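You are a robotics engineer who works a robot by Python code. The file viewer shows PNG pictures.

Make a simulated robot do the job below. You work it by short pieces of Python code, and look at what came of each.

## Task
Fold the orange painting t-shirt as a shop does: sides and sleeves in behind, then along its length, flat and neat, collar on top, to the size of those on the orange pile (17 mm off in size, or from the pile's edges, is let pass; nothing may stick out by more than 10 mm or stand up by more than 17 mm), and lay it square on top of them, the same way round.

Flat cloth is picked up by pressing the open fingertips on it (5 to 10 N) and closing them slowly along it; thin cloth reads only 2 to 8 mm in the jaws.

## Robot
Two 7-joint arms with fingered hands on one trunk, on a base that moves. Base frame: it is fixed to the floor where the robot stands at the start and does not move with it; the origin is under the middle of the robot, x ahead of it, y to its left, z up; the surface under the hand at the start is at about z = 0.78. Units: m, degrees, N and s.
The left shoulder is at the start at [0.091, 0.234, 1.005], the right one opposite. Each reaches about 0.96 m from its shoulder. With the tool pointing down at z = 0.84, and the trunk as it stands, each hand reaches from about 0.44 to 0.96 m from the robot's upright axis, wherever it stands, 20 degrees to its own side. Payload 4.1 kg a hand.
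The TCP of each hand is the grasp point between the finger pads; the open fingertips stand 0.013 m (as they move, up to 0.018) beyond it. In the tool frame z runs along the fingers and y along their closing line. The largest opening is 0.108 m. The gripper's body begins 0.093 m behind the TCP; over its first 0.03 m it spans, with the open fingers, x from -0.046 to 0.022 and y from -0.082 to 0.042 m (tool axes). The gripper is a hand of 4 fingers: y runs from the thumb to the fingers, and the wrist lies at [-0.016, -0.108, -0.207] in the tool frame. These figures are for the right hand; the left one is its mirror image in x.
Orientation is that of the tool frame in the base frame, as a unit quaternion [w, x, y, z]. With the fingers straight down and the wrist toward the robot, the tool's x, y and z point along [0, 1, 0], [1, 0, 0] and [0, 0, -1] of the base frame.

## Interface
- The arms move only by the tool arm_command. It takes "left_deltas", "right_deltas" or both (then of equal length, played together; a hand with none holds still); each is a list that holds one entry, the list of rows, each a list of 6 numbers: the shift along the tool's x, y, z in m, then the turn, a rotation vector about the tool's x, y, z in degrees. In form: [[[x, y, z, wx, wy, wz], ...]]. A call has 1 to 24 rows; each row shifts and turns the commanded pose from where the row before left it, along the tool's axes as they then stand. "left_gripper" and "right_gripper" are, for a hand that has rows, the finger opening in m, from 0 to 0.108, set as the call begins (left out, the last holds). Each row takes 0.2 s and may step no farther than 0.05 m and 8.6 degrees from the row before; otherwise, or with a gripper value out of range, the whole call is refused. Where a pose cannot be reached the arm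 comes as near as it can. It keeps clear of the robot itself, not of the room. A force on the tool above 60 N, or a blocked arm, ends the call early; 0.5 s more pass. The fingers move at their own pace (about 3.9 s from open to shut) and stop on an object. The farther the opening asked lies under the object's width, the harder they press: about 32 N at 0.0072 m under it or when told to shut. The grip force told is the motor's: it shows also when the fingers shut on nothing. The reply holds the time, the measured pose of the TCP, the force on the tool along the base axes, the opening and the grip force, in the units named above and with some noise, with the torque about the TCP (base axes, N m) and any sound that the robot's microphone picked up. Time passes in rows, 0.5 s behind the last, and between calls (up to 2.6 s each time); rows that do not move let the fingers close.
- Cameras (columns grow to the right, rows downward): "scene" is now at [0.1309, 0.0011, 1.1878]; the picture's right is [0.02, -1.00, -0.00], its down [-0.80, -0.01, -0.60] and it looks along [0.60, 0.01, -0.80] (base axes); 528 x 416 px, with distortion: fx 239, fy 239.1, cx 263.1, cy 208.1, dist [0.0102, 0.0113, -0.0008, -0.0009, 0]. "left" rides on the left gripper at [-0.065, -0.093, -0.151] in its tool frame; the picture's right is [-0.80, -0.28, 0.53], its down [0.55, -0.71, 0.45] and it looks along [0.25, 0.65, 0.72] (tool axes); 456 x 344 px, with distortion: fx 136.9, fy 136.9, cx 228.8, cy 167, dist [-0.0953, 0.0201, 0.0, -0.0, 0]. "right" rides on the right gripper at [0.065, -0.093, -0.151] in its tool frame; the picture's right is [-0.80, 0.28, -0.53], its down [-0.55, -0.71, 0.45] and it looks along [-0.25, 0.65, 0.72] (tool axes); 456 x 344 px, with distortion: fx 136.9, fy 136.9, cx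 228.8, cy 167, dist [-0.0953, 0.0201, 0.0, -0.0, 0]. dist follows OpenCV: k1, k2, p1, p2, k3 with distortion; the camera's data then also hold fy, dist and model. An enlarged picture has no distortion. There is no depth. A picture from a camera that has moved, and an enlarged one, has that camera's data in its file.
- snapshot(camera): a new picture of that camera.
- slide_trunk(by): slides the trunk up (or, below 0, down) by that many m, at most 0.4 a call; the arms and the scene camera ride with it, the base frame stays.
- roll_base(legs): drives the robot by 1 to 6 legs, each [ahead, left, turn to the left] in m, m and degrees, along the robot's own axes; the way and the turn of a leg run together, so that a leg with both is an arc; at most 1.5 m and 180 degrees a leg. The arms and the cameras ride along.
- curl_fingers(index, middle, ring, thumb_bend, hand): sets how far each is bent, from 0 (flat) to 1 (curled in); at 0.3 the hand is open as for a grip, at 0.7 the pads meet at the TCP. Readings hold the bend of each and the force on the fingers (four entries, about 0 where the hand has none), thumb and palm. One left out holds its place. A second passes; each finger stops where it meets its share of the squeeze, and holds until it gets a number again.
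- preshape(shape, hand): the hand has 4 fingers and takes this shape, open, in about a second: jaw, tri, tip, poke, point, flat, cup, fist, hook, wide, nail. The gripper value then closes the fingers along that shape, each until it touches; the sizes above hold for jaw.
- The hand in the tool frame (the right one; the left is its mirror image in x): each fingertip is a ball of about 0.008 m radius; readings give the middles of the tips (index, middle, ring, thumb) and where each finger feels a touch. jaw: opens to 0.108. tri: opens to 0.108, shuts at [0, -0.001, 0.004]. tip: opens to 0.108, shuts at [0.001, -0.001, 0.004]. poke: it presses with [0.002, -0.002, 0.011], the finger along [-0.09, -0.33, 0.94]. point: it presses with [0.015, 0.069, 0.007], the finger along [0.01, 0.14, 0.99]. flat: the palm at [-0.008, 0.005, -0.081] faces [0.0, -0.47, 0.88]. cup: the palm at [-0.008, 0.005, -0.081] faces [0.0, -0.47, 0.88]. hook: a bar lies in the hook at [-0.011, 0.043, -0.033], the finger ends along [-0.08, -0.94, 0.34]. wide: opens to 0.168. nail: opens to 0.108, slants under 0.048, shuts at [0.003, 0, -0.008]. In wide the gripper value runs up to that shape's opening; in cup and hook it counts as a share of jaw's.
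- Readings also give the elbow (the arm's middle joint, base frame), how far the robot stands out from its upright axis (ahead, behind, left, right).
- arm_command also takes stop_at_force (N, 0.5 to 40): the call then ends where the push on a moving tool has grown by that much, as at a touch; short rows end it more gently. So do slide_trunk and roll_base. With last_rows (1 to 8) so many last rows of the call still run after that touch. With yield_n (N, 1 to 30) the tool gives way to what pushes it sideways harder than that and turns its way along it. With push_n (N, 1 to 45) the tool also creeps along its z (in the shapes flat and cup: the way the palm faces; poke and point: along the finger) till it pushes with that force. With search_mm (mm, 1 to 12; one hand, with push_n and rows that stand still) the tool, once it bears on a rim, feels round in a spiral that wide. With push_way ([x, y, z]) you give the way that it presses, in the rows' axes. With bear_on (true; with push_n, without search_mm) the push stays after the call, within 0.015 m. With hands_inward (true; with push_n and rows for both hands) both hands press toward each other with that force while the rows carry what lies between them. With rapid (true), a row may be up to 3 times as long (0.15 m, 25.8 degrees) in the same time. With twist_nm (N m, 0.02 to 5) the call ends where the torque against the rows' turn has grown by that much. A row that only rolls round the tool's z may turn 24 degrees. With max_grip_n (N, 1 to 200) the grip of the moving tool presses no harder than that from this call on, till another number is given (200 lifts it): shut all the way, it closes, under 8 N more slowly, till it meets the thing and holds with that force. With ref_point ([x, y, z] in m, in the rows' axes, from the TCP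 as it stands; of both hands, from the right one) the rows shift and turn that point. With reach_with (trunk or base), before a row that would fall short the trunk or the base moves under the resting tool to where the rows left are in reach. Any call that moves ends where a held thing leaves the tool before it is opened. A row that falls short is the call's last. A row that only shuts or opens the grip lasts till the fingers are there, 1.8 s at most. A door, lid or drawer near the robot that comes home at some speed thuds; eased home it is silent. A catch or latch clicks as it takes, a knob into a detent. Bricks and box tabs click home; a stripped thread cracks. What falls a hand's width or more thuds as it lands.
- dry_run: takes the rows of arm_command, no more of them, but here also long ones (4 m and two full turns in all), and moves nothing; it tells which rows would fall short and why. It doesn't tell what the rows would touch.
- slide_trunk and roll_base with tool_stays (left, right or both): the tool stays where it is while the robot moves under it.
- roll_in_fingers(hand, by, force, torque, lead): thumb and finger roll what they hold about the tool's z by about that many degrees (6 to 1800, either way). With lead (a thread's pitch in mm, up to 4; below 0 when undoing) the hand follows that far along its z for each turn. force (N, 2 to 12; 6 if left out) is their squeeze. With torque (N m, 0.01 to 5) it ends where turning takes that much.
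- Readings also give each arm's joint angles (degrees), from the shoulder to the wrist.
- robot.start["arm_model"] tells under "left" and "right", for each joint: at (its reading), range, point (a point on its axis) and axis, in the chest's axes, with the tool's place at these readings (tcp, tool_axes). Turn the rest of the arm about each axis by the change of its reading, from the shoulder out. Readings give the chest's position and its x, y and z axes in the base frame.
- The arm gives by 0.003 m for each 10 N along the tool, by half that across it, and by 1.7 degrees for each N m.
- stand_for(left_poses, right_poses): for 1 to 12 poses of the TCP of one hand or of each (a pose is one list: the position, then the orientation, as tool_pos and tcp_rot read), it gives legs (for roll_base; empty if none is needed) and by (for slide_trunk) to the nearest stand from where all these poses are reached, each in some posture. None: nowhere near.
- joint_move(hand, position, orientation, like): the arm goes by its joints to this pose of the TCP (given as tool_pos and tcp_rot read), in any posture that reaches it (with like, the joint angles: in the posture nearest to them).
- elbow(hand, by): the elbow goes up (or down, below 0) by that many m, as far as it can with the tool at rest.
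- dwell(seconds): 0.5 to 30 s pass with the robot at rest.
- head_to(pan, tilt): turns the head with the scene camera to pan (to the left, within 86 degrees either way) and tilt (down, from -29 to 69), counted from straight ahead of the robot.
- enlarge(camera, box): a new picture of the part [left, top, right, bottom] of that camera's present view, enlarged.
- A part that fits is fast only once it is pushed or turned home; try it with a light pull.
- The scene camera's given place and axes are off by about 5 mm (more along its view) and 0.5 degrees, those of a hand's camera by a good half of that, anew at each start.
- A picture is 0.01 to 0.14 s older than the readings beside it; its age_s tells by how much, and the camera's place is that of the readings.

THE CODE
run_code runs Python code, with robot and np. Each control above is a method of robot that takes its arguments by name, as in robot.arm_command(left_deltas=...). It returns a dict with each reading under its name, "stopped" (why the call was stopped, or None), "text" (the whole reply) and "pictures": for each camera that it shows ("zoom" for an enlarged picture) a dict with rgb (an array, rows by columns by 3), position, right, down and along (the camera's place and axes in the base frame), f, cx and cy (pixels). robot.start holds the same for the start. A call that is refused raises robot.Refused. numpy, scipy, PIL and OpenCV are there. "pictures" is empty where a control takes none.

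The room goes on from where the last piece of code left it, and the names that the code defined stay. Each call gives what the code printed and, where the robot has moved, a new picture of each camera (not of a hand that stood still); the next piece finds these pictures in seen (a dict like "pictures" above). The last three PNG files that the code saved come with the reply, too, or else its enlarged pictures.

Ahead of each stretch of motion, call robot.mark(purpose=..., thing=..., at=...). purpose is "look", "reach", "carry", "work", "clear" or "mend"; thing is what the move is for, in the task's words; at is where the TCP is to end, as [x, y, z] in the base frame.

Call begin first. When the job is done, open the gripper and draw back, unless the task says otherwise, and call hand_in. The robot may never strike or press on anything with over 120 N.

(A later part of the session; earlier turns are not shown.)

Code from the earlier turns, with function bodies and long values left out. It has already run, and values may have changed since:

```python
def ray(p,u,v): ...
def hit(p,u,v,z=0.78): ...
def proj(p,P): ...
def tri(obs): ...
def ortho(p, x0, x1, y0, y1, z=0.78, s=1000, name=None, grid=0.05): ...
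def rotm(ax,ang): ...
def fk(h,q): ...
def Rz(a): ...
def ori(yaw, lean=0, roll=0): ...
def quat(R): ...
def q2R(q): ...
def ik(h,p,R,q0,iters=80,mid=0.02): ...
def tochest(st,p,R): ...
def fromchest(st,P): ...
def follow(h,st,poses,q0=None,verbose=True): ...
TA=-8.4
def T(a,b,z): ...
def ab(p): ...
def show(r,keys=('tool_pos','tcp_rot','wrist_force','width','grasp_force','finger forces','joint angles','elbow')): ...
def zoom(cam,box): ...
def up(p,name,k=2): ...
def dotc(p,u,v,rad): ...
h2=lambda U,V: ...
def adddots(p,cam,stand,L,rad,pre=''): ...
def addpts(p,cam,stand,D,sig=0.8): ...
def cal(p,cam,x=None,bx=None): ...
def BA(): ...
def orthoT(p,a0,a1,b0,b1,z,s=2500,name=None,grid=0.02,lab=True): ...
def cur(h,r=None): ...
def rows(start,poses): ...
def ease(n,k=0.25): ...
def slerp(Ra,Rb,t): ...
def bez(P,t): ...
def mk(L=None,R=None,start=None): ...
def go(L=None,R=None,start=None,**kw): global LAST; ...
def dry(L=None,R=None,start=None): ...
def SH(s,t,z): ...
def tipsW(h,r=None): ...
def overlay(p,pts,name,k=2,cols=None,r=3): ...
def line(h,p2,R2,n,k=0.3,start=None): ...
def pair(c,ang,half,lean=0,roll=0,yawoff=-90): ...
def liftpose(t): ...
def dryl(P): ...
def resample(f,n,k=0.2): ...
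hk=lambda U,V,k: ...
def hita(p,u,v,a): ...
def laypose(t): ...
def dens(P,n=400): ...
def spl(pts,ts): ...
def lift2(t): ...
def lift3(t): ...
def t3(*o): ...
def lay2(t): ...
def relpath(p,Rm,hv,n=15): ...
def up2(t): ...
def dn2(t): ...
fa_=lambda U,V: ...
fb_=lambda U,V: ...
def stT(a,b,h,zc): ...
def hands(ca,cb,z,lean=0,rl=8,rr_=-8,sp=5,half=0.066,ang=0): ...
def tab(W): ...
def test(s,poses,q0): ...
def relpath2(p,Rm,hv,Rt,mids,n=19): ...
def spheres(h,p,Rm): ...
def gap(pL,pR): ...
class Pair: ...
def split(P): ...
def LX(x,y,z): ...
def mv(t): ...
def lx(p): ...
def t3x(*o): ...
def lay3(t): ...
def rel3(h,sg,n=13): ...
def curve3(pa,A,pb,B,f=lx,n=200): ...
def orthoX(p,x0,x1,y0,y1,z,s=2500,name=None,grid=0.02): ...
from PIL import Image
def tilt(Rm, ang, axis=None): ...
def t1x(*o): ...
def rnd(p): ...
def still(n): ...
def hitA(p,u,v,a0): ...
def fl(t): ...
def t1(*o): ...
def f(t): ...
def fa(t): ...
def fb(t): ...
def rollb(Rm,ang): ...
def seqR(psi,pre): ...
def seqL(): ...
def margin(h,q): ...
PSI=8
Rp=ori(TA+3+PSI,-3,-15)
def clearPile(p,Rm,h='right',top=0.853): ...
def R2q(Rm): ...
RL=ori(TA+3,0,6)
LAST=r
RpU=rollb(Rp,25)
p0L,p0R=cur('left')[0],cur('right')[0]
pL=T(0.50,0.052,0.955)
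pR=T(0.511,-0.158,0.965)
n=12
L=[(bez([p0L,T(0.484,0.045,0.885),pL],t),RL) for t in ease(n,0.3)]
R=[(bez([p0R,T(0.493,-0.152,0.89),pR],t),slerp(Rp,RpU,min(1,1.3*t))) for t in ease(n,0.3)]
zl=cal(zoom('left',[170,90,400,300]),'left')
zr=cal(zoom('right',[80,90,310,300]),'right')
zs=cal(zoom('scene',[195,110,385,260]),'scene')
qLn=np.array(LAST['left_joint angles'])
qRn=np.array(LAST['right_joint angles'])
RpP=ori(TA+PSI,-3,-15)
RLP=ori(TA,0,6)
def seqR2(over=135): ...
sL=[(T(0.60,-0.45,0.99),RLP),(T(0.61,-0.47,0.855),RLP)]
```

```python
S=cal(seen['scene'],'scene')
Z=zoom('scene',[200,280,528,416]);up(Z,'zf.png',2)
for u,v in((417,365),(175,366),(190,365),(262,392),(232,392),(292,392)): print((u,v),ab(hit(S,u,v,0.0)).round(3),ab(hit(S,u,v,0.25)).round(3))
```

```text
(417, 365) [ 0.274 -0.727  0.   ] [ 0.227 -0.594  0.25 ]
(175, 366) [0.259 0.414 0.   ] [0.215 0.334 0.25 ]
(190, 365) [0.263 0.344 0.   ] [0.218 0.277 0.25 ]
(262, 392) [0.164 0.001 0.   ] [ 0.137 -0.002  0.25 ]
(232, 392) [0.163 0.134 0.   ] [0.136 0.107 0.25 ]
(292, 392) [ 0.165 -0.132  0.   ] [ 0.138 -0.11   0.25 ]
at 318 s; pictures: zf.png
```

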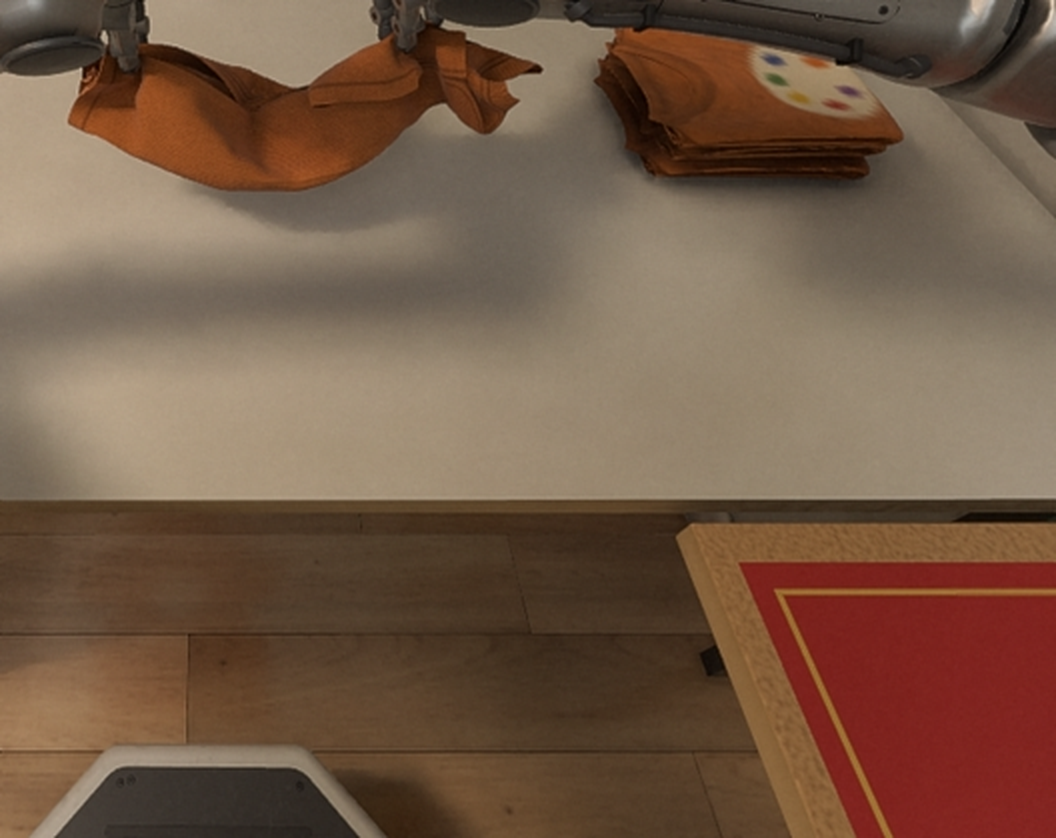

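```python
STG=(0.02,-0.07,-37,1.21)
bx=LAST['robot x, y, heading'];s0=(bx[0],bx[1],bx[2],1.128);s1=stT(*STG)
def back(p,Rm,s_from=s1,s_to=s0):
    # pose that rides from stand s_to to stand s_from ends at (p,Rm)
    Rr=Rz(s_to[2]-s_from[2]);return Rr@(np.array(p)-[s_from[0],s_from[1],s_from[3]])+[s_to[0],s_to[1],s_to[3]],Rr@Rm
eL=back(T(0.595,-0.365,1.035),RLP);eR=back(T(0.595,-0.575,1.045),rollb(RpP,25))
print(ab(eL[0]),ab(eR[0]))
cL,cR=cur('left'),cur('right')
def sw(t):
    c=(cL[0]+cR[0])/2*(1-t)+(eL[0]+eR[0])/2*t
    d0=(cL[0]-cR[0])/2;d1=(eL[0]-eR[0])/2
    d=d0*(1-t)+d1*t;d*=(np.linalg.norm(d0)*(1-t)+np.linalg.norm(d1)*t)/np.linalg.norm(d)
    return (c+d,slerp(cL[1],eL[1],t)),(c-d,slerp(cR[1],eR[1],t))
P=[sw(t) for t in ease(11,0.3)];L=[p[0] for p in P];R=[p[1] for p in P]
dry(L,R);print(min(gap(*p) for p in P))
oR=follow('right',s0,R,qRn,verbose=False);oL=follow('left',s0,L,qLn,verbose=False)
print(np.round(oR[-1][0]),np.round(oL[-1][0]))
th=np.radians(s1[2]-s0[2]);d=Rz(-s0[2])[:2,:2]@np.array([s1[0]-s0[0],s1[1]-s0[1]])
V=np.array([[np.sin(th),-(1-np.cos(th))],[1-np.cos(th),np.sin(th)]])/th
leg=np.r_[np.linalg.solve(V,d),np.degrees(th)];print('d',d,'leg',leg)
for nm,X in(('elbR',oR[-1][2][3]),('wrR',oR[-1][2][5]),('tcpR',eR[0]),('elbL',oL[-1][2][3])):
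    print(nm,ab(X).round(3),'->',ab(back(X,np.eye(3),s0,s1)[0]).round(3))
```

```text
[0.5167 0.1037 0.953 ] [ 0.6428 -0.0642  0.963 ]
every row is in reach
left fingertips at the last pose, as now bent (base frame): [[0.533, 0.02, 0.95], [0.526, 0.038, 0.949], [0.513, 0.05, 0.951], [0.515, 0.02, 0.949]]
right fingertips at the last pose, as now bent (base frame): [[0.624, -0.148, 0.956], [0.638, -0.162, 0.959], [0.643, -0.178, 0.968], [0.618, -0.163, 0.959]]
0.041612503856901566
[ 78.  41. -65.  91.  66. -63.  20.] [ 89.  50. -86. 121.  60. -95. 131.]
d [ 0.1404 -0.0641] leg [  0.1561  -0.0167 -36.9   ]
elbR [ 0.327 -0.382  1.127] -> [ 0.151 -0.64   1.209]
wrR [ 0.551 -0.126  1.174] -> [ 0.484 -0.569  1.256]
tcpR [ 0.643 -0.064  0.963] -> [ 0.595 -0.575  1.045]
elbL [0.312 0.397 1.202] -> [ 0.608 -0.008  1.284]
at 318 s; pictures: scene
```

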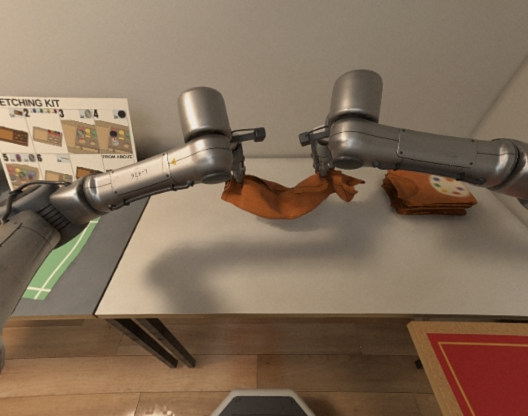

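```python
robot.mark(purpose='carry',thing='orange painting t-shirt, to the orange pile',at=rnd(T(0.595,-0.575,1.045)))
r=go(L,R)
if r['stopped'] is None:
    r=robot.slide_trunk(by=0.082);LAST=r;print(r['stopped'],r['chest position'])
if r['stopped'] is None:
    r=robot.roll_base(legs=[[float(v) for v in leg]]);LAST=r;show(r)
print(ab(cur('left')[0]),ab(cur('right')[0]),ab(np.array(LAST['right_elbow'])),ab(np.r_[LAST['robot x, y, heading'][:2],0]))
```

```text
t 320.7 stopped None base [-0.1198, 0.012, -8.5] chest [-0.1125, 0.008, 1.1259]
left {'tool_pos': [0.5265, 0.0274, 0.9536], 'tcp_rot': [0.044, 0.512, 0.857, -0.028], 'wrist_force': [-1.6, -0.1, 1.4], 'width': 0.0, 'grasp_force': 10.9, 'finger forces': [0.1, 0.1, 0.0, 0.1, 0.0, 0.0], 'joint angles': [78.5, 47.0, -71.9, 121.5, 54.0, -105.6, 124.3], 'elbow': [0.37, 0.35, 1.135]}
right {'tool_pos': [0.6267, -0.1568, 0.9626], 'tcp_rot': [0.076, 0.445, 0.891, -0.046], 'wrist_force': [-2.4, 1.0, 0.9], 'width': 0.0, 'grasp_force': 11.0, 'finger forces': [0.1, 0.0, 0.0, 0.0, 0.1, 0.0], 'joint angles': [76.2, 39.9, -61.2, 92.0, 62.9, -66.7, 19.8], 'elbow': [0.271, -0.425, 1.109]}
  >> left joints allow a turn about the tool's z of: [280.0, -50.0]
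  >> right joints allow a turn about the tool's z of: [30.0, -70.0]
left off mm [0.2 0.3 0.6] deg [-0.1  0.2 -0.2]
right off mm [ 0.2  0.6 -0.4] deg [-0.4 -0.1 -0.2]
None [-0.1117, 0.0079, 1.2106]
t 325.4 stopped None base [0.0121, -0.0764, -45.2] chest [0.0165, -0.0798, 1.2107]
left {'tool_pos': [0.5398, -0.4459, 1.0355], 'tcp_rot': [0.037, 0.755, 0.653, -0.039], 'wrist_force': [-0.5, 1.2, 1.8], 'width': 0.0, 'grasp_force': 10.6, 'finger forces': [0.1, 0.0, 0.0, 0.1, 0.1, 0.0], 'joint angles': [78.0, 46.7, -71.9, 121.7, 53.1, -106.0, 124.4], 'elbow': [0.607, -0.094, 1.215]}
right {'tool_pos': [0.5105, -0.6531, 1.045], 'tcp_rot': [0.057, 0.703, 0.706, -0.067], 'wrist_force': [-1.6, 1.8, -1.2], 'width': 0.0, 'grasp_force': 10.7, 'finger forces': [0.0, 0.1, 0.0, 0.0, 0.0, 0.0], 'joint angles': [76.2, 40.1, -61.7, 92.2, 62.9, -66.2, 20.1], 'elbow': [0.064, -0.656, 1.194]}
[ 0.5991 -0.3623  1.0355] [ 0.6004 -0.5715  1.045 ] [ 0.1591 -0.6396  1.194 ] [ 0.0231 -0.0738  0.    ]
at 326 s; pictures: scene, right, left
```

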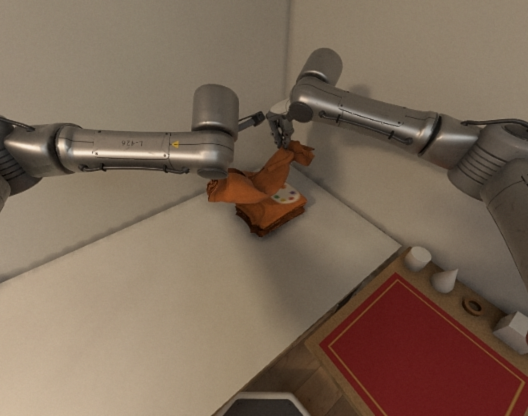

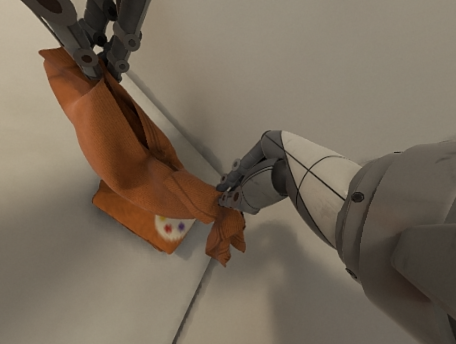

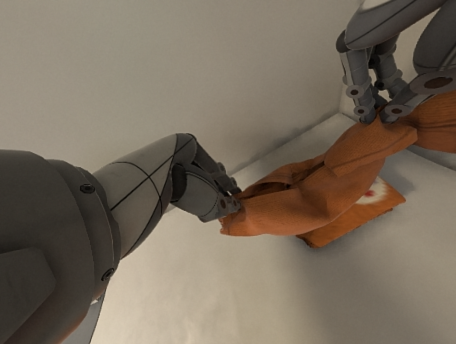

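```python
zl=cal(zoom('left',[200,100,430,280]),'left');zr=cal(zoom('right',[40,60,290,290]),'right');zs=cal(zoom('scene',[195,120,335,245]),'scene')
up(zl,'zl.png',2);up(zr,'zr.png',2);up(zs,'zs.png',2)
```

```text
at 326 s; pictures: zl.png, zr.png, zs.png
```

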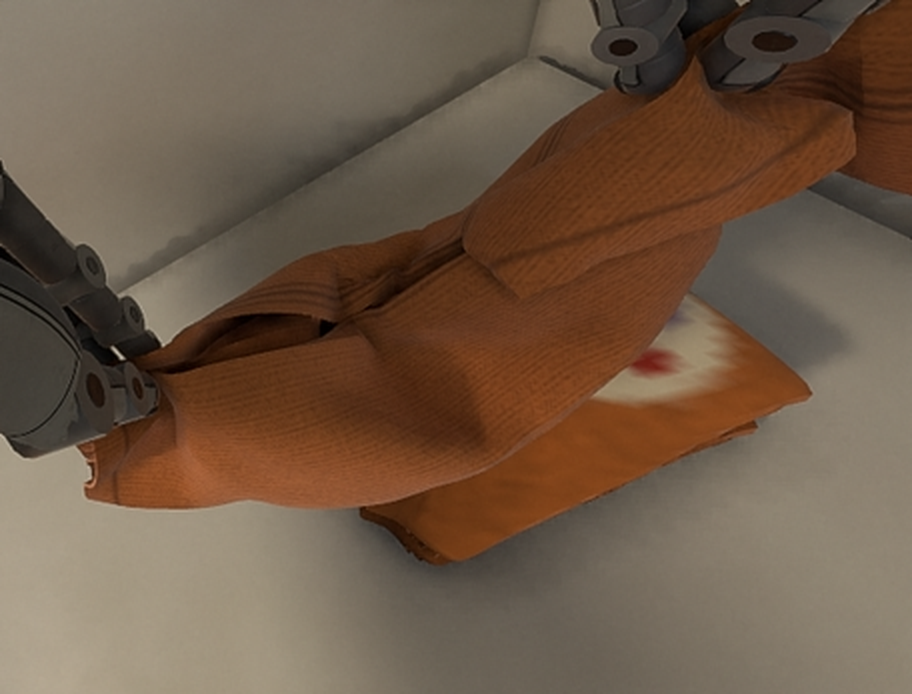

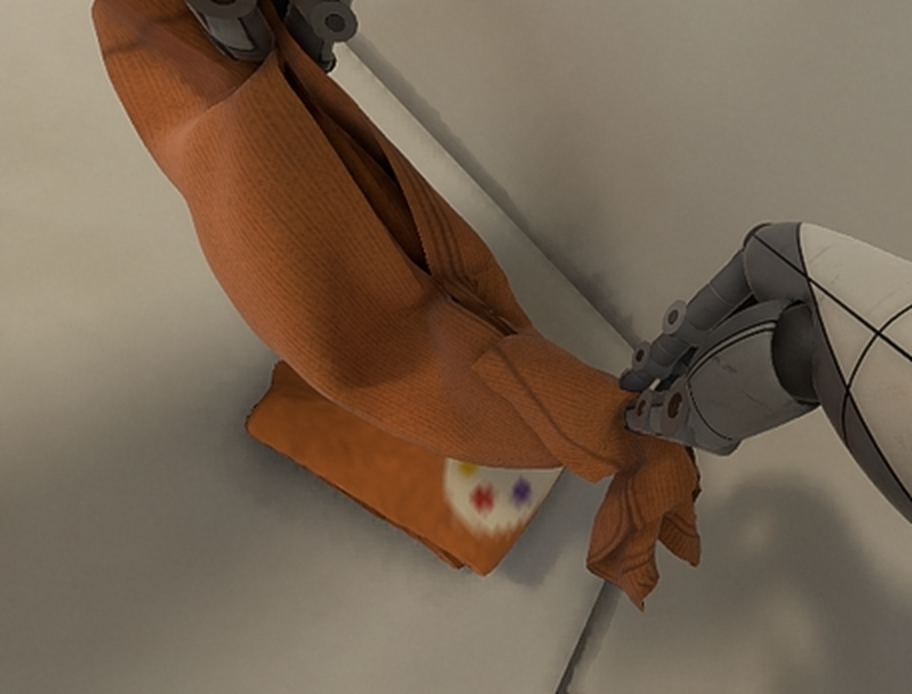

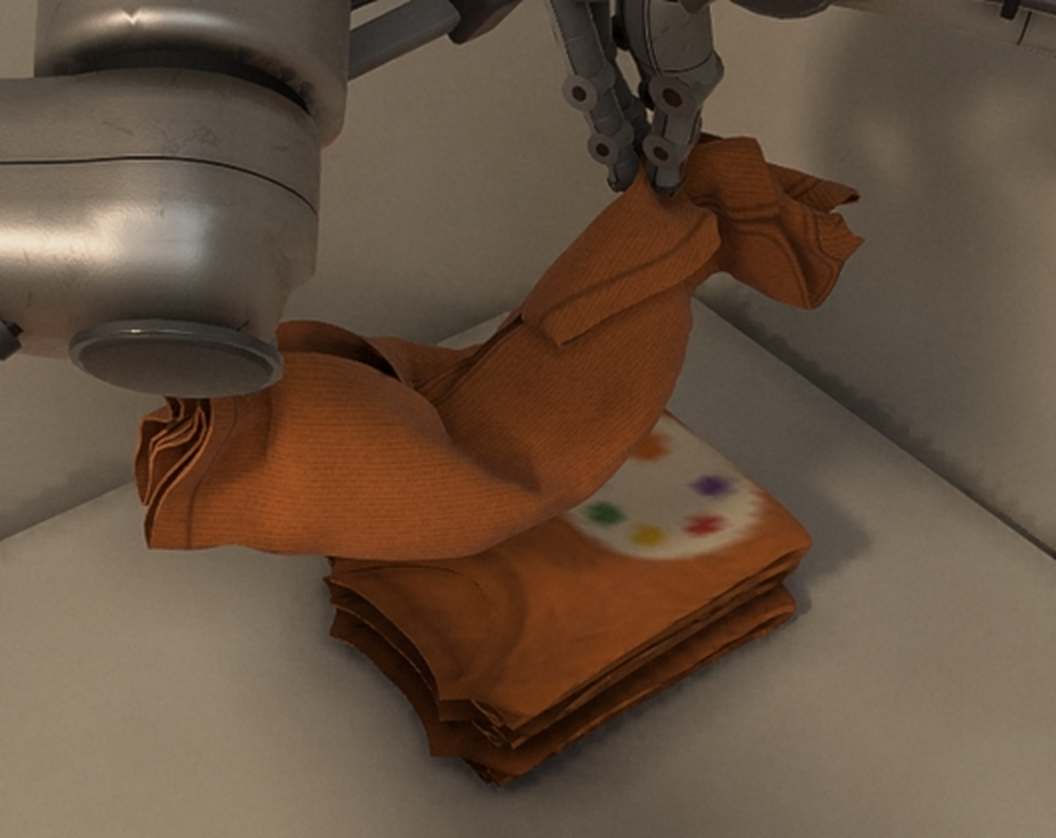

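```python
print('near fold corner',t3((zl,810,395),(zr,485,574),(zs,810,543)))
print('near shoulder',t3((zl,462,560),(zr,252,435),(zs,512,728)))
print('red',t3((zl,652,362),(zr,482,497),(zs,703,524)))
print('purple',t3((zr,521,491),(zs,711,486)))
print('collar near tip',t3((zr,276,364),(zs,438,698)))
print('collar far tip',ab(hit(zs,*h2(325,578),0.835)))
print('wall corner',ab(hit(zl,*h2(535,56),0.78)), 'right wall',ab(hit(zl,*h2(910,235),0.78)),ab(hit(zr,*h2(560,690),0.78)),ab(hit(zs,*h2(1050,555),0.78)))
print('flapA kink',t3((zl,335,320),(zr,428,268),(zs,400,380)))
print('flapB kink',t3((zl,362,335),(zr,440,295),(zs,438,408)))
print('dent',t3((zl,487,445),(zr,345,385),(zs,540,492)))
print('hem near corner',t3((zl,87,497),(zs,148,547)))
orthoT(zs,0.46,0.74,-0.70,-0.36,0.835,2500,'o.png')
```

```text
near fold corner (array([ 0.5211, -0.6298,  0.8324]), array([2.2, 2.3, 0.2]))
near shoulder (array([ 0.5144, -0.4427,  0.825 ]), array([6. , 2.3, 7.9]))
red (array([ 0.559 , -0.5882,  0.8411]), array([2. , 2.4, 0.5]))
purple (array([ 0.5841, -0.6155,  0.8335]), array([0.7, 0.7]))
collar near tip (array([ 0.552 , -0.4169,  0.8288]), array([0.4, 0.4]))
collar far tip [ 0.6474 -0.4124  0.835 ]
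wall corner [ 0.8299 -0.7703  0.78  ] right wall [ 0.5717 -0.7732  0.78  ] [ 0.4902 -0.776   0.78  ] [ 0.4684 -0.7728  0.78  ]
flapA kink (array([ 0.6071, -0.4457,  0.971 ]), array([3.1, 2.3, 4.5]))
flapB kink (array([ 0.6041, -0.458 ,  0.9525]), array([5.6, 4.8, 0.8]))
dent (array([ 0.5411, -0.4684,  0.944 ]), array([1.9, 2.3, 0.5]))
hem near corner (array([ 0.5804, -0.3049,  0.975 ]), array([0.3, 0.3]))
at 326 s; pictures: o.png
```

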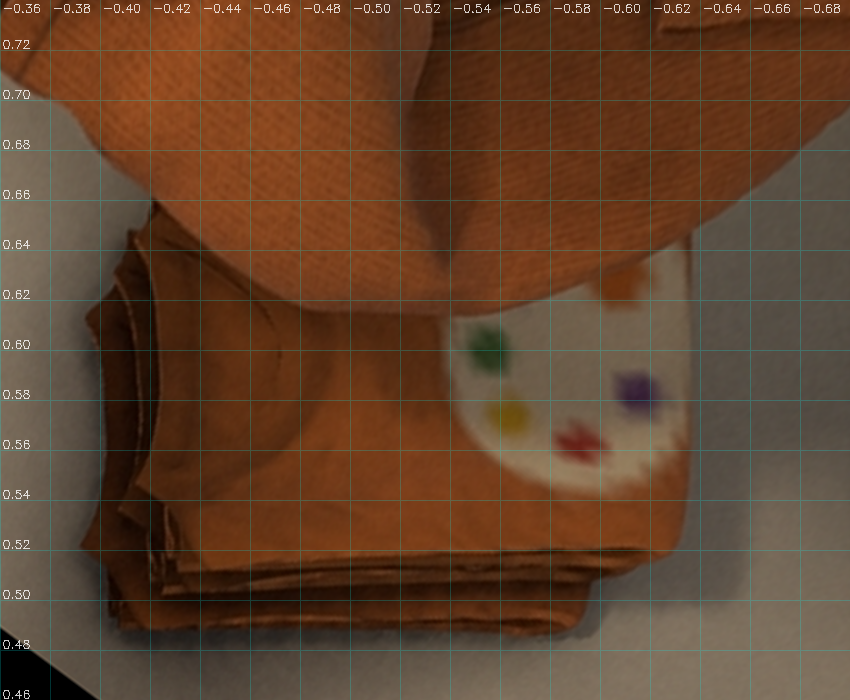

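```python
for (bl,zl_,br,zr_) in [(-0.487,0.94,-0.668,0.985),(-0.475,0.90,-0.668,0.975),(-0.468,0.855,-0.665,0.97)]:
    for rl in(-10,0,6,12):
        print((bl,zl_,br,zr_),'rl',rl,[ (rr,round(gap((T(0.605,bl,zl_),ori(TA,0,rl)),(T(0.60,br,zr_),rollb(RpP,rr))),3)) for rr in(15,25,35,45)])
print('right far tip',t3((zr,698,565),(zs,860,197)),'near tip',t3((zr,642,610),(zs,862,240)))
```

```text
(-0.487, 0.94, -0.668, 0.985) rl -10 [(15, np.float64(0.028)), (25, np.float64(0.007)), (35, np.float64(-0.008)), (45, np.float64(-0.023))]
(-0.487, 0.94, -0.668, 0.985) rl 0 [(15, np.float64(0.037)), (25, np.float64(0.01)), (35, np.float64(-0.015)), (45, np.float64(-0.028))]
(-0.487, 0.94, -0.668, 0.985) rl 6 [(15, np.float64(0.048)), (25, np.float64(0.021)), (35, np.float64(-0.006)), (45, np.float64(-0.022))]
(-0.487, 0.94, -0.668, 0.985) rl 12 [(15, np.float64(0.063)), (25, np.float64(0.035)), (35, np.float64(0.009)), (45, np.float64(-0.008))]
(-0.475, 0.9, -0.668, 0.975) rl -10 [(15, np.float64(0.048)), (25, np.float64(0.021)), (35, np.float64(-0.003)), (45, np.float64(-0.019))]
(-0.475, 0.9, -0.668, 0.975) rl 0 [(15, np.float64(0.065)), (25, np.float64(0.039)), (35, np.float64(0.014)), (45, np.float64(-0.011))]
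(-0.475, 0.9, -0.668, 0.975) rl 6 [(15, np.float64(0.074)), (25, np.float64(0.047)), (35, np.float64(0.019)), (45, np.float64(-0.007))]
(-0.475, 0.9, -0.668, 0.975) rl 12 [(15, np.float64(0.086)), (25, np.float64(0.058)), (35, np.float64(0.03)), (45, np.float64(0.004))]
(-0.468, 0.855, -0.665, 0.97) rl -10 [(15, np.float64(0.064)), (25, np.float64(0.036)), (35, np.float64(0.008)), (45, np.float64(-0.018))]
(-0.468, 0.855, -0.665, 0.97) rl 0 [(15, np.float64(0.097)), (25, np.float64(0.069)), (35, np.float64(0.042)), (45, np.float64(0.017))]
(-0.468, 0.855, -0.665, 0.97) rl 6 [(15, np.float64(0.103)), (25, np.float64(0.078)), (35, np.float64(0.053)), (45, np.float64(0.026))]
(-0.468, 0.855, -0.665, 0.97) rl 12 [(15, np.float64(0.112)), (25, np.float64(0.086)), (35, np.float64(0.059)), (45, np.float64(0.032))]
right far tip (array([ 0.5742, -0.6856,  0.9916]), array([0.4, 0.4])) near tip (array([ 0.5323, -0.6422,  1.0076]), array([0.4, 0.4]))
at 326 s; pictures: none, as the robot has not moved
```

```python
cL,cR=cur('left'),cur('right')
pL=T(0.611,-0.483,0.922);pR=T(0.600,-0.668,0.978)
robot.mark(purpose='carry',thing='orange painting t-shirt, onto the orange pile',at=rnd(pL))
tt=ease(14,0.3)
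L=[(bez([cL[0],T(0.607,-0.47,1.02),T(0.611,-0.492,0.97),pL],t),RLP) for t in tt]
R=[(bez([cR[0],T(0.60,-0.672,1.04),T(0.60,-0.678,1.005),pR],t),slerp(cR[1],rollb(RpP,20),min(1,1.4*t))) for t in tt]
print(min(gap(a,b) for a,b in zip(L,R)));dry(L,R)
r=go(L,R)
def look3(bl=[190,90,420,290],br=[40,70,290,290],bs=[215,135,335,245]):
    global zl,zr,zs
    zl=cal(zoom('left',bl),'left');zr=cal(zoom('right',br),'right');zs=cal(zoom('scene',bs),'scene')
    up(zl,'zl.png',2);up(zr,'zr.png',2);up(zs,'zs.png',2)
look3()
```

```text
0.03874433361902423
every row is in reach
left fingertips at the last pose, as now bent (base frame): [[0.536, -0.577, 0.918], [0.541, -0.559, 0.916], [0.537, -0.541, 0.919], [0.522, -0.566, 0.918]]
right fingertips at the last pose, as now bent (base frame): [[0.5, -0.739, 0.972], [0.502, -0.759, 0.974], [0.497, -0.776, 0.981], [0.486, -0.748, 0.974]]
t 329.3 stopped None base [0.0121, -0.0764, -45.2] chest [0.0162, -0.0808, 1.2101]
left {'tool_pos': [0.5337, -0.567, 0.9222], 'tcp_rot': [0.034, 0.756, 0.653, -0.038], 'wrist_force': [0.4, 0.7, 3.4], 'width': 0.0, 'grasp_force': 11.1, 'finger forces': [0.1, 0.0, 0.0, 0.0, 0.0, 0.0], 'joint angles': [77.9, 28.5, -83.3, 93.5, 45.9, -92.1, 122.7], 'elbow': [0.552, -0.193, 1.167]}
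right {'tool_pos': [0.4958, -0.7492, 0.9776], 'tcp_rot': [0.031, 0.705, 0.708, -0.03], 'wrist_force': [-1.8, 0.6, 0.1], 'width': 0.0, 'grasp_force': 9.9, 'finger forces': [0.0, 0.0, 0.0, 0.1, 0.0, 0.0], 'joint angles': [70.8, 40.0, -58.9, 75.8, 72.2, -57.5, 1.5], 'elbow': [0.051, -0.657, 1.161]}
  >> left joints allow a turn about the tool's z of: [90.0, -80.0]
  >> right joints allow a turn about the tool's z of: [40.0, -40.0]
left off mm [-0.2  0.1  0.2] deg [ 0.1 -0.1  0. ]
right off mm [-0.2 -0.7 -0.4] deg [-0.1  0.   0.1]
at 330 s; pictures: scene, right, left, zl.png, zr.png, zs.png
```

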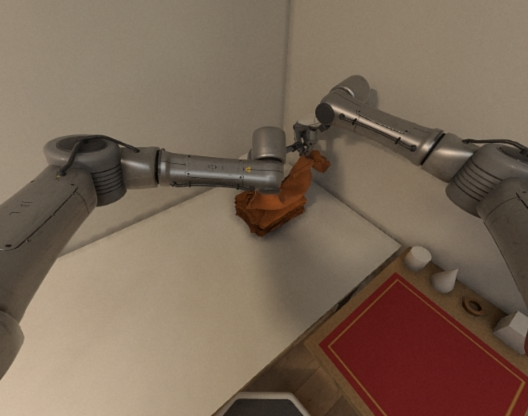

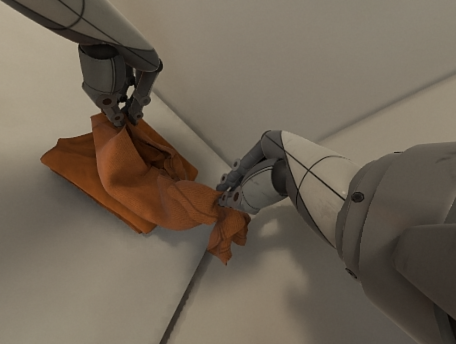

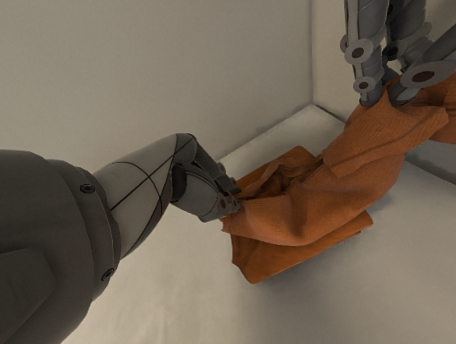

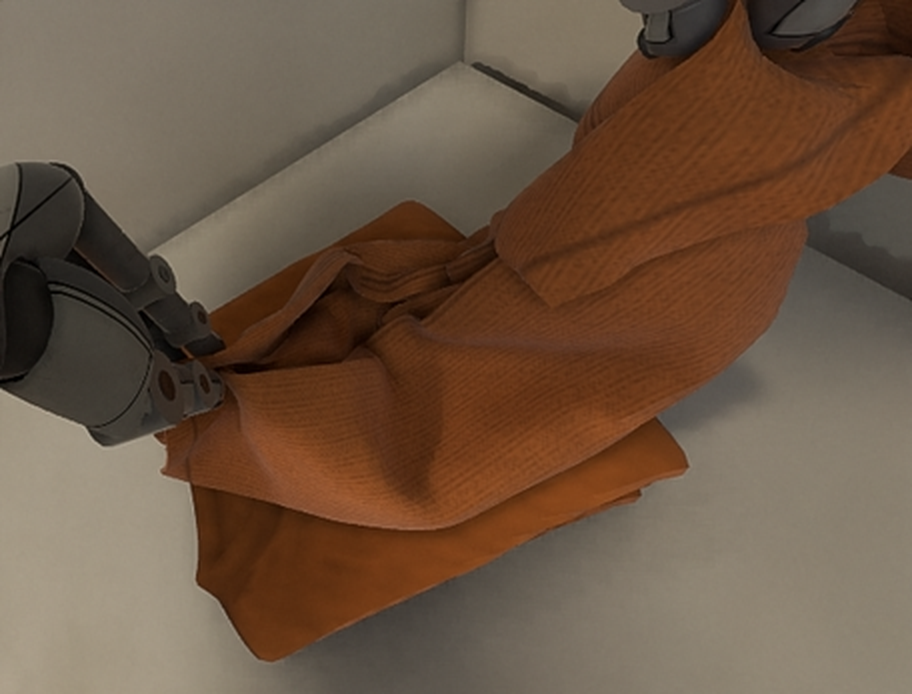

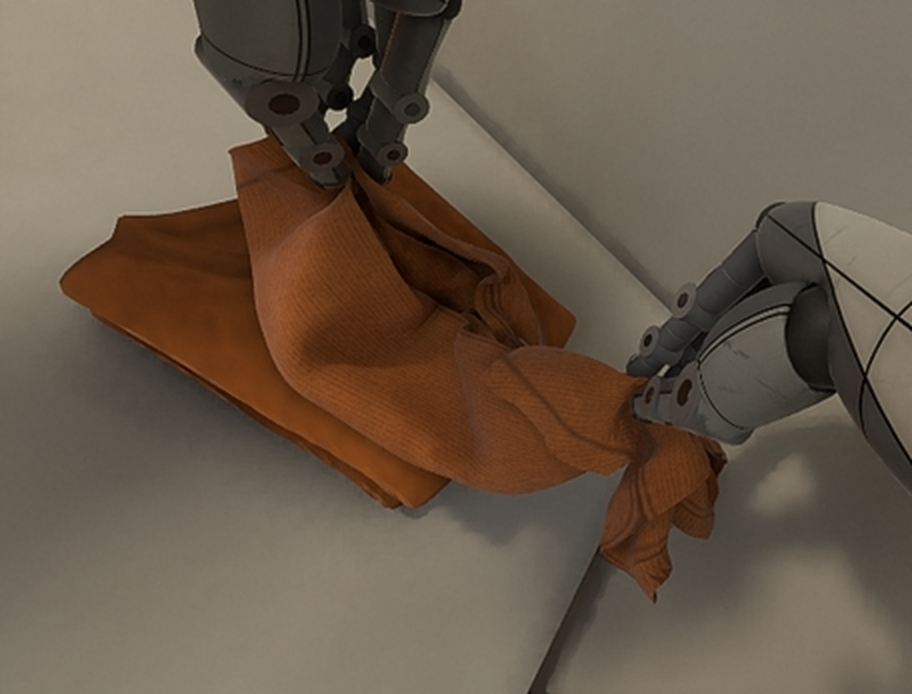

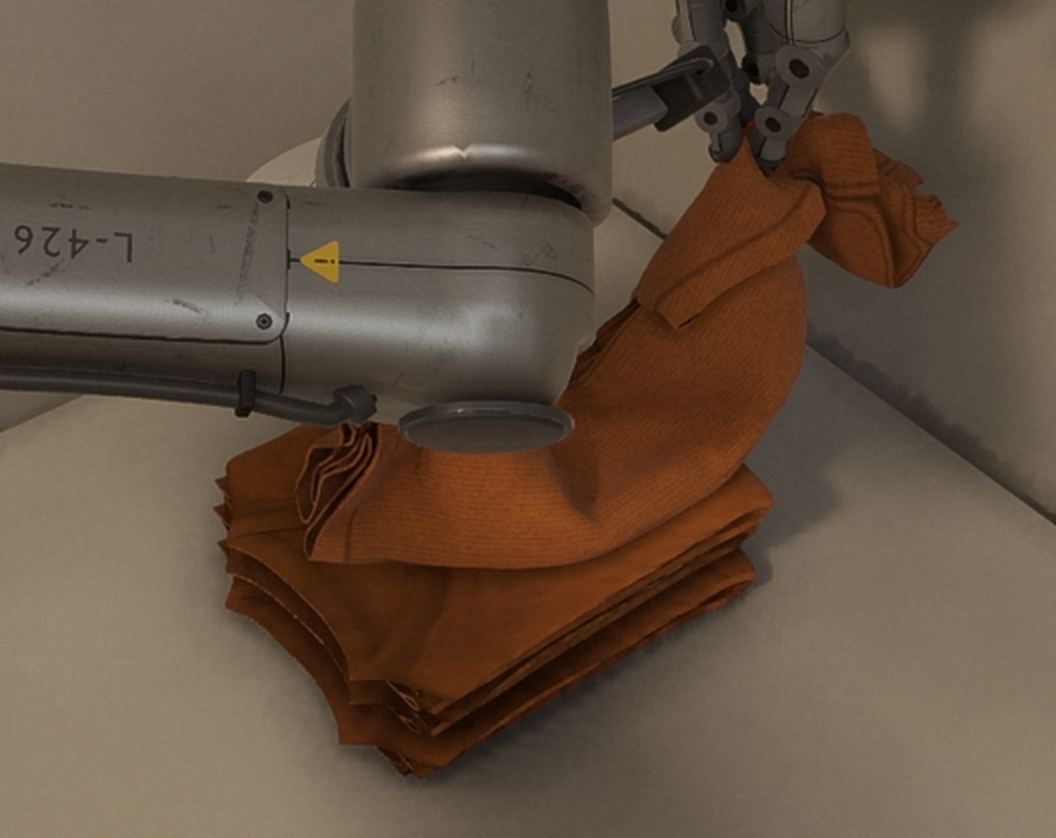

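```python
print('B bump',t3((zl,405,322),(zr,462,338)))
print('A kink',t3((zl,347,257),(zr,492,272)))
print('dent',t3((zl,415,495),(zr,300,360),(zs,590,520)))
print('hem near',t3((zl,165,470),(zr,230,151),(zs,310,558)))
print('pile far fold corner',t3((zl,412,201),(zr,576,322)))
print('pile near fold corner',t3((zl,688,465),(zr,412,508),(zs,772,503)))
print('pile near shoulder',t3((zl,268,660),(zr,61,285),(zs,432,706)))
for z in(0.842,0.85,0.86):
    print(z,'near',[ab(hit(zl,*h2(u,v),z)).round(3)[:2].tolist() for u,v in((330,520),(420,528),(520,490),(620,440))],'scene',[ab(hit(zs,*h2(u,v),z)).round(3)[:2].tolist() for u,v in((450,566),(560,566),(660,522),(730,478))],'far',[ab(hit(zl,*h2(u,v),z)).round(3)[:2].tolist() for u,v in((390,240),(460,240))],[ab(hit(zr,*h2(u,v),z)).round(3)[:2].tolist() for u,v in((530,300),(541,340))])
```

```text
B bump (array([ 0.6132, -0.5783,  0.8441]), array([1.7, 1.7]))
A kink (array([ 0.6335, -0.5656,  0.8976]), array([0.4, 0.4]))
dent (array([ 0.5411, -0.5357,  0.8619]), array([0.4, 0.9, 1.1]))
hem near (array([ 0.597 , -0.4272,  0.8619]), array([3.2, 5.6, 3. ]))
pile far fold corner (array([ 0.6911, -0.6316,  0.8316]), array([1.4, 1.4]))
pile near fold corner (array([ 0.5199, -0.6296,  0.8333]), array([1.3, 1. , 0.6]))
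pile near shoulder (array([ 0.5146, -0.4386,  0.8298]), array([5.7, 0.9, 4.8]))
0.842 near [[0.548, -0.497], [0.532, -0.531], [0.531, -0.574], [0.533, -0.616]] scene [[0.569, -0.482], [0.541, -0.521], [0.535, -0.574], [0.537, -0.618]] far [[0.665, -0.602], [0.643, -0.63]] [[0.672, -0.591], [0.651, -0.619]]
0.85 near [[0.547, -0.498], [0.532, -0.531], [0.531, -0.572], [0.533, -0.613]] scene [[0.563, -0.478], [0.535, -0.516], [0.529, -0.568], [0.532, -0.611]] far [[0.66, -0.599], [0.639, -0.627]] [[0.667, -0.592], [0.647, -0.619]]
0.86 near [[0.546, -0.5], [0.531, -0.531], [0.53, -0.57], [0.532, -0.609]] scene [[0.556, -0.472], [0.528, -0.51], [0.522, -0.561], [0.525, -0.604]] far [[0.654, -0.596], [0.634, -0.622]] [[0.66, -0.592], [0.641, -0.618]]
at 330 s; pictures: none, as the robot has not moved
```

```python
pL=T(0.611,-0.462,0.885);pR=T(0.600,-0.660,0.962)
robot.mark(purpose='carry',thing='orange painting t-shirt, hem half onto the orange pile',at=rnd(pL))
L=line('left',pL,RLP,7,0.3);R=line('right',pR,rollb(RpP,25),7,0.3)
print(min(gap(a,b) for a,b in zip(L,R)))
r=go(L,R)
look3()
```

```text
0.04452761245358513
t 331.9 stopped None base [0.0121, -0.0764, -45.2] chest [0.0162, -0.0806, 1.2113]
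left {'tool_pos': [0.5361, -0.5468, 0.8846], 'tcp_rot': [0.033, 0.755, 0.653, -0.041], 'wrist_force': [0.4, -0.6, 5.1], 'width': 0.0, 'grasp_force': 10.9, 'finger forces': [0.1, 0.1, 0.0, 0.0, 0.1, 0.1], 'joint angles': [74.4, 30.0, -85.6, 95.6, 42.5, -90.0, 125.1], 'elbow': [0.559, -0.176, 1.147]}
right {'tool_pos': [0.4975, -0.7405, 0.9623], 'tcp_rot': [0.057, 0.703, 0.706, -0.062], 'wrist_force': [-1.4, 1.8, 0.9], 'width': 0.0, 'grasp_force': 10.5, 'finger forces': [0.1, 0.1, 0.1, 0.0, 0.0, 0.0], 'joint angles': [69.5, 39.6, -61.3, 79.3, 64.7, -56.5, 5.9], 'elbow': [0.049, -0.656, 1.152]}
  >> left joints allow a turn about the tool's z of: [180.0, -80.0]
  >> right joints allow a turn about the tool's z of: [50.0, -50.0]
left off mm [-0.9 -0.5 -0.4] deg [-0.   0.2  0.1]
right off mm [0.4 0.1 0.3] deg [ 0.1 -0.2  0.1]
at 332 s; pictures: scene, right, left, zl.png, zr.png, zs.png
```

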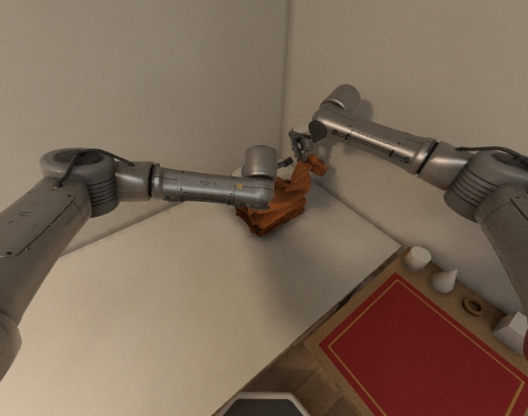

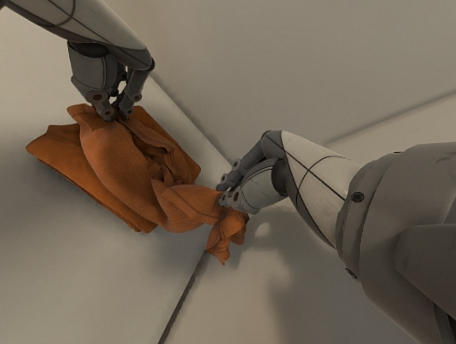

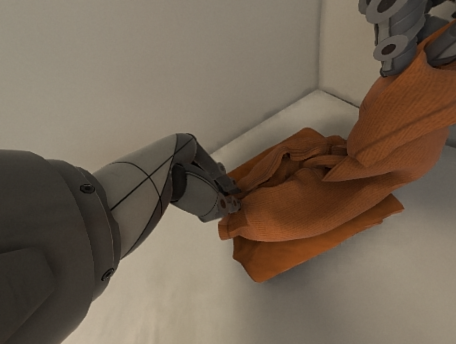

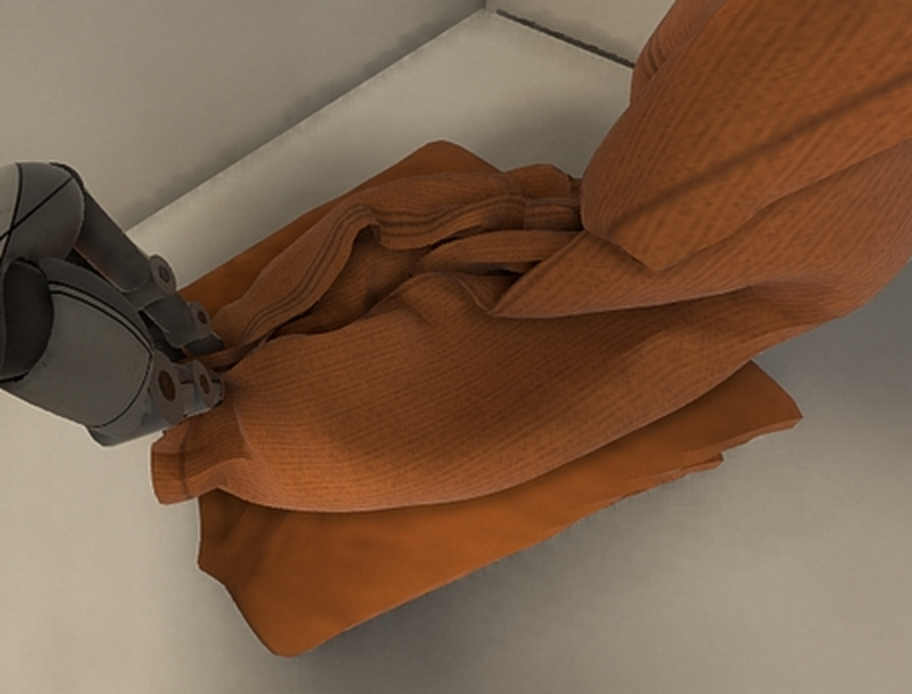

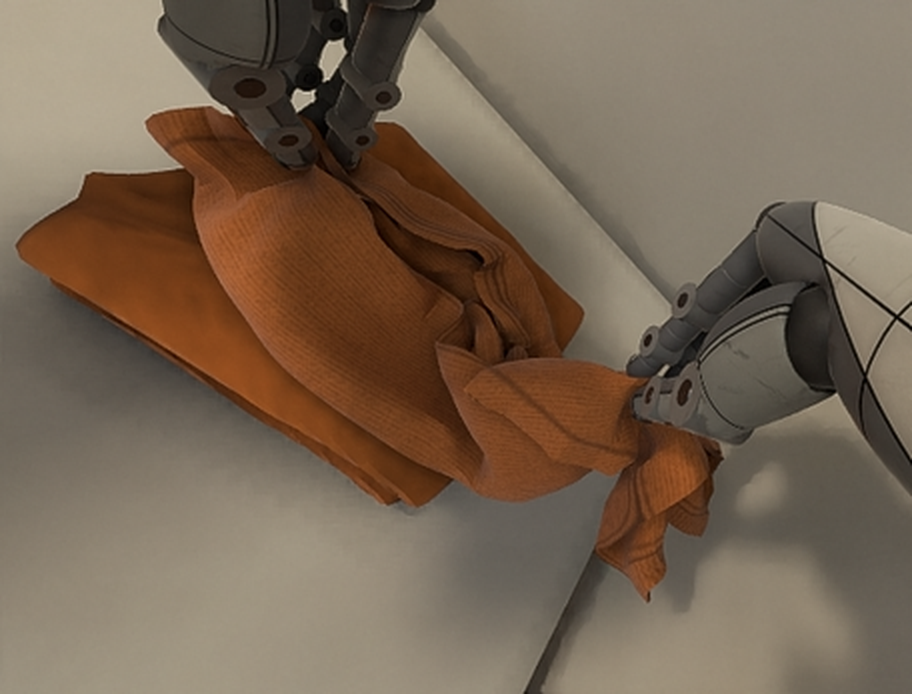

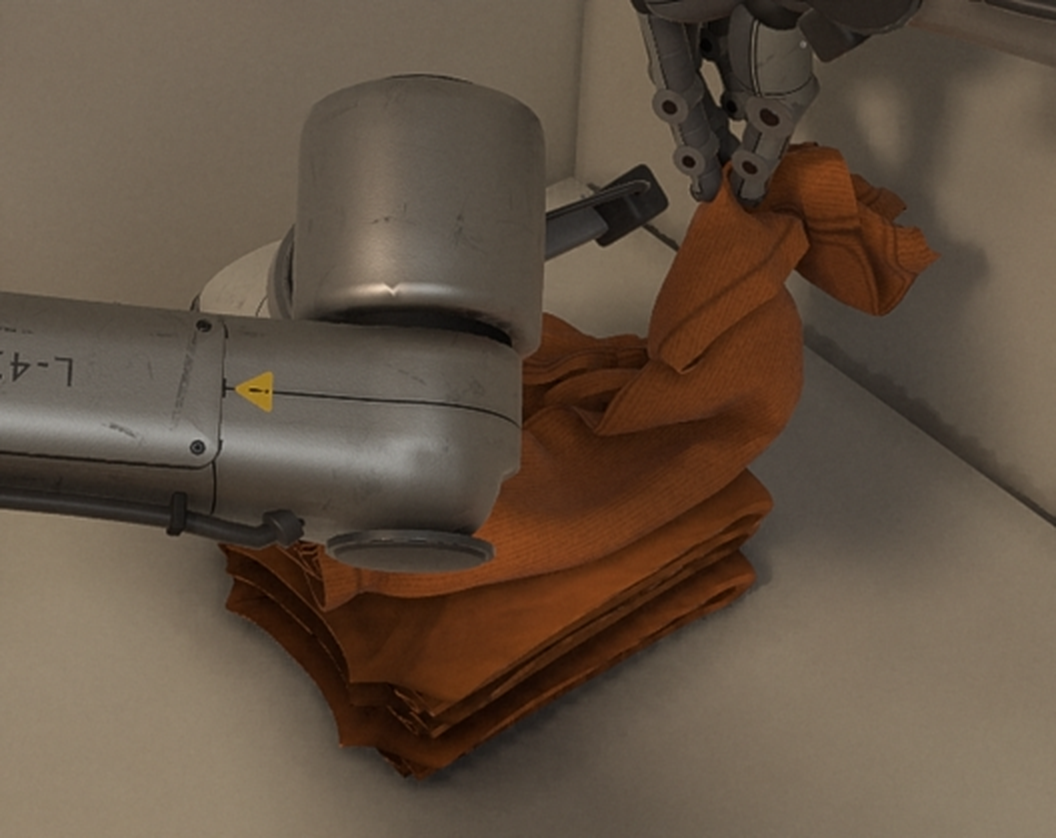

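```python
import os,glob
print(os.getcwd());fs=sorted(glob.glob('*.png'),key=os.path.getmtime);print(len(fs));print(fs[:40],fs[-60:])
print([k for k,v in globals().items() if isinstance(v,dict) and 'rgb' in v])
```

```text
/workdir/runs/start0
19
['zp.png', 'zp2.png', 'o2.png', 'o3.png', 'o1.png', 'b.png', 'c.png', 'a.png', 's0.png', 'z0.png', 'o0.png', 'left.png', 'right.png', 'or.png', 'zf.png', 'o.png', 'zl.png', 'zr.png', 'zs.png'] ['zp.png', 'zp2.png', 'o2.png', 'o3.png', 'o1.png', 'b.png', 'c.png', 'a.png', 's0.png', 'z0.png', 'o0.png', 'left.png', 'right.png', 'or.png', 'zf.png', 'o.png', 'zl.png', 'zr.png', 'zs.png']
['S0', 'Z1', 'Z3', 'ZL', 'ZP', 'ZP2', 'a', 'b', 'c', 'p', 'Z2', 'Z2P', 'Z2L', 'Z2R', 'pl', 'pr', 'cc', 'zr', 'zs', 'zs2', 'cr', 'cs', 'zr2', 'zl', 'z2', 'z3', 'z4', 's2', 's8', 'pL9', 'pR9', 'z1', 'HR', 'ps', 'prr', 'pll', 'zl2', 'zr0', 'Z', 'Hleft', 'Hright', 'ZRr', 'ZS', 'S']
at 332 s; pictures: none, as the robot has not moved
```

```python
names=['Z1','Z3','ZL','ZP','ZP2','a','b','c','p','Z2','Z2P','Z2L','Z2R','pl','pr','cc','zs2','cr','cs','zr2','z2','z3','z4','s2','s8','pL9','pR9','z1','ps','prr','pll','zl2','zr0']
from PIL import ImageDraw
for k in range(2):
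    sub=names[k*17:(k+1)*17+ (0 if k==0 else 1)]
    W=Image.new('RGB',(5*380,4*290))
    for i,n in enumerate(sub):
        im=Image.fromarray(globals()[n]['rgb']);im.thumbnail((380,290));d=ImageDraw.Draw(im);d.text((4,4),n,fill=(255,255,0));W.paste(im,((i%5)*380,(i//5)*290))
    W.save('sheet%d.png'%k)
```

```text
at 332 s; pictures: sheet0.png, sheet1.png
```

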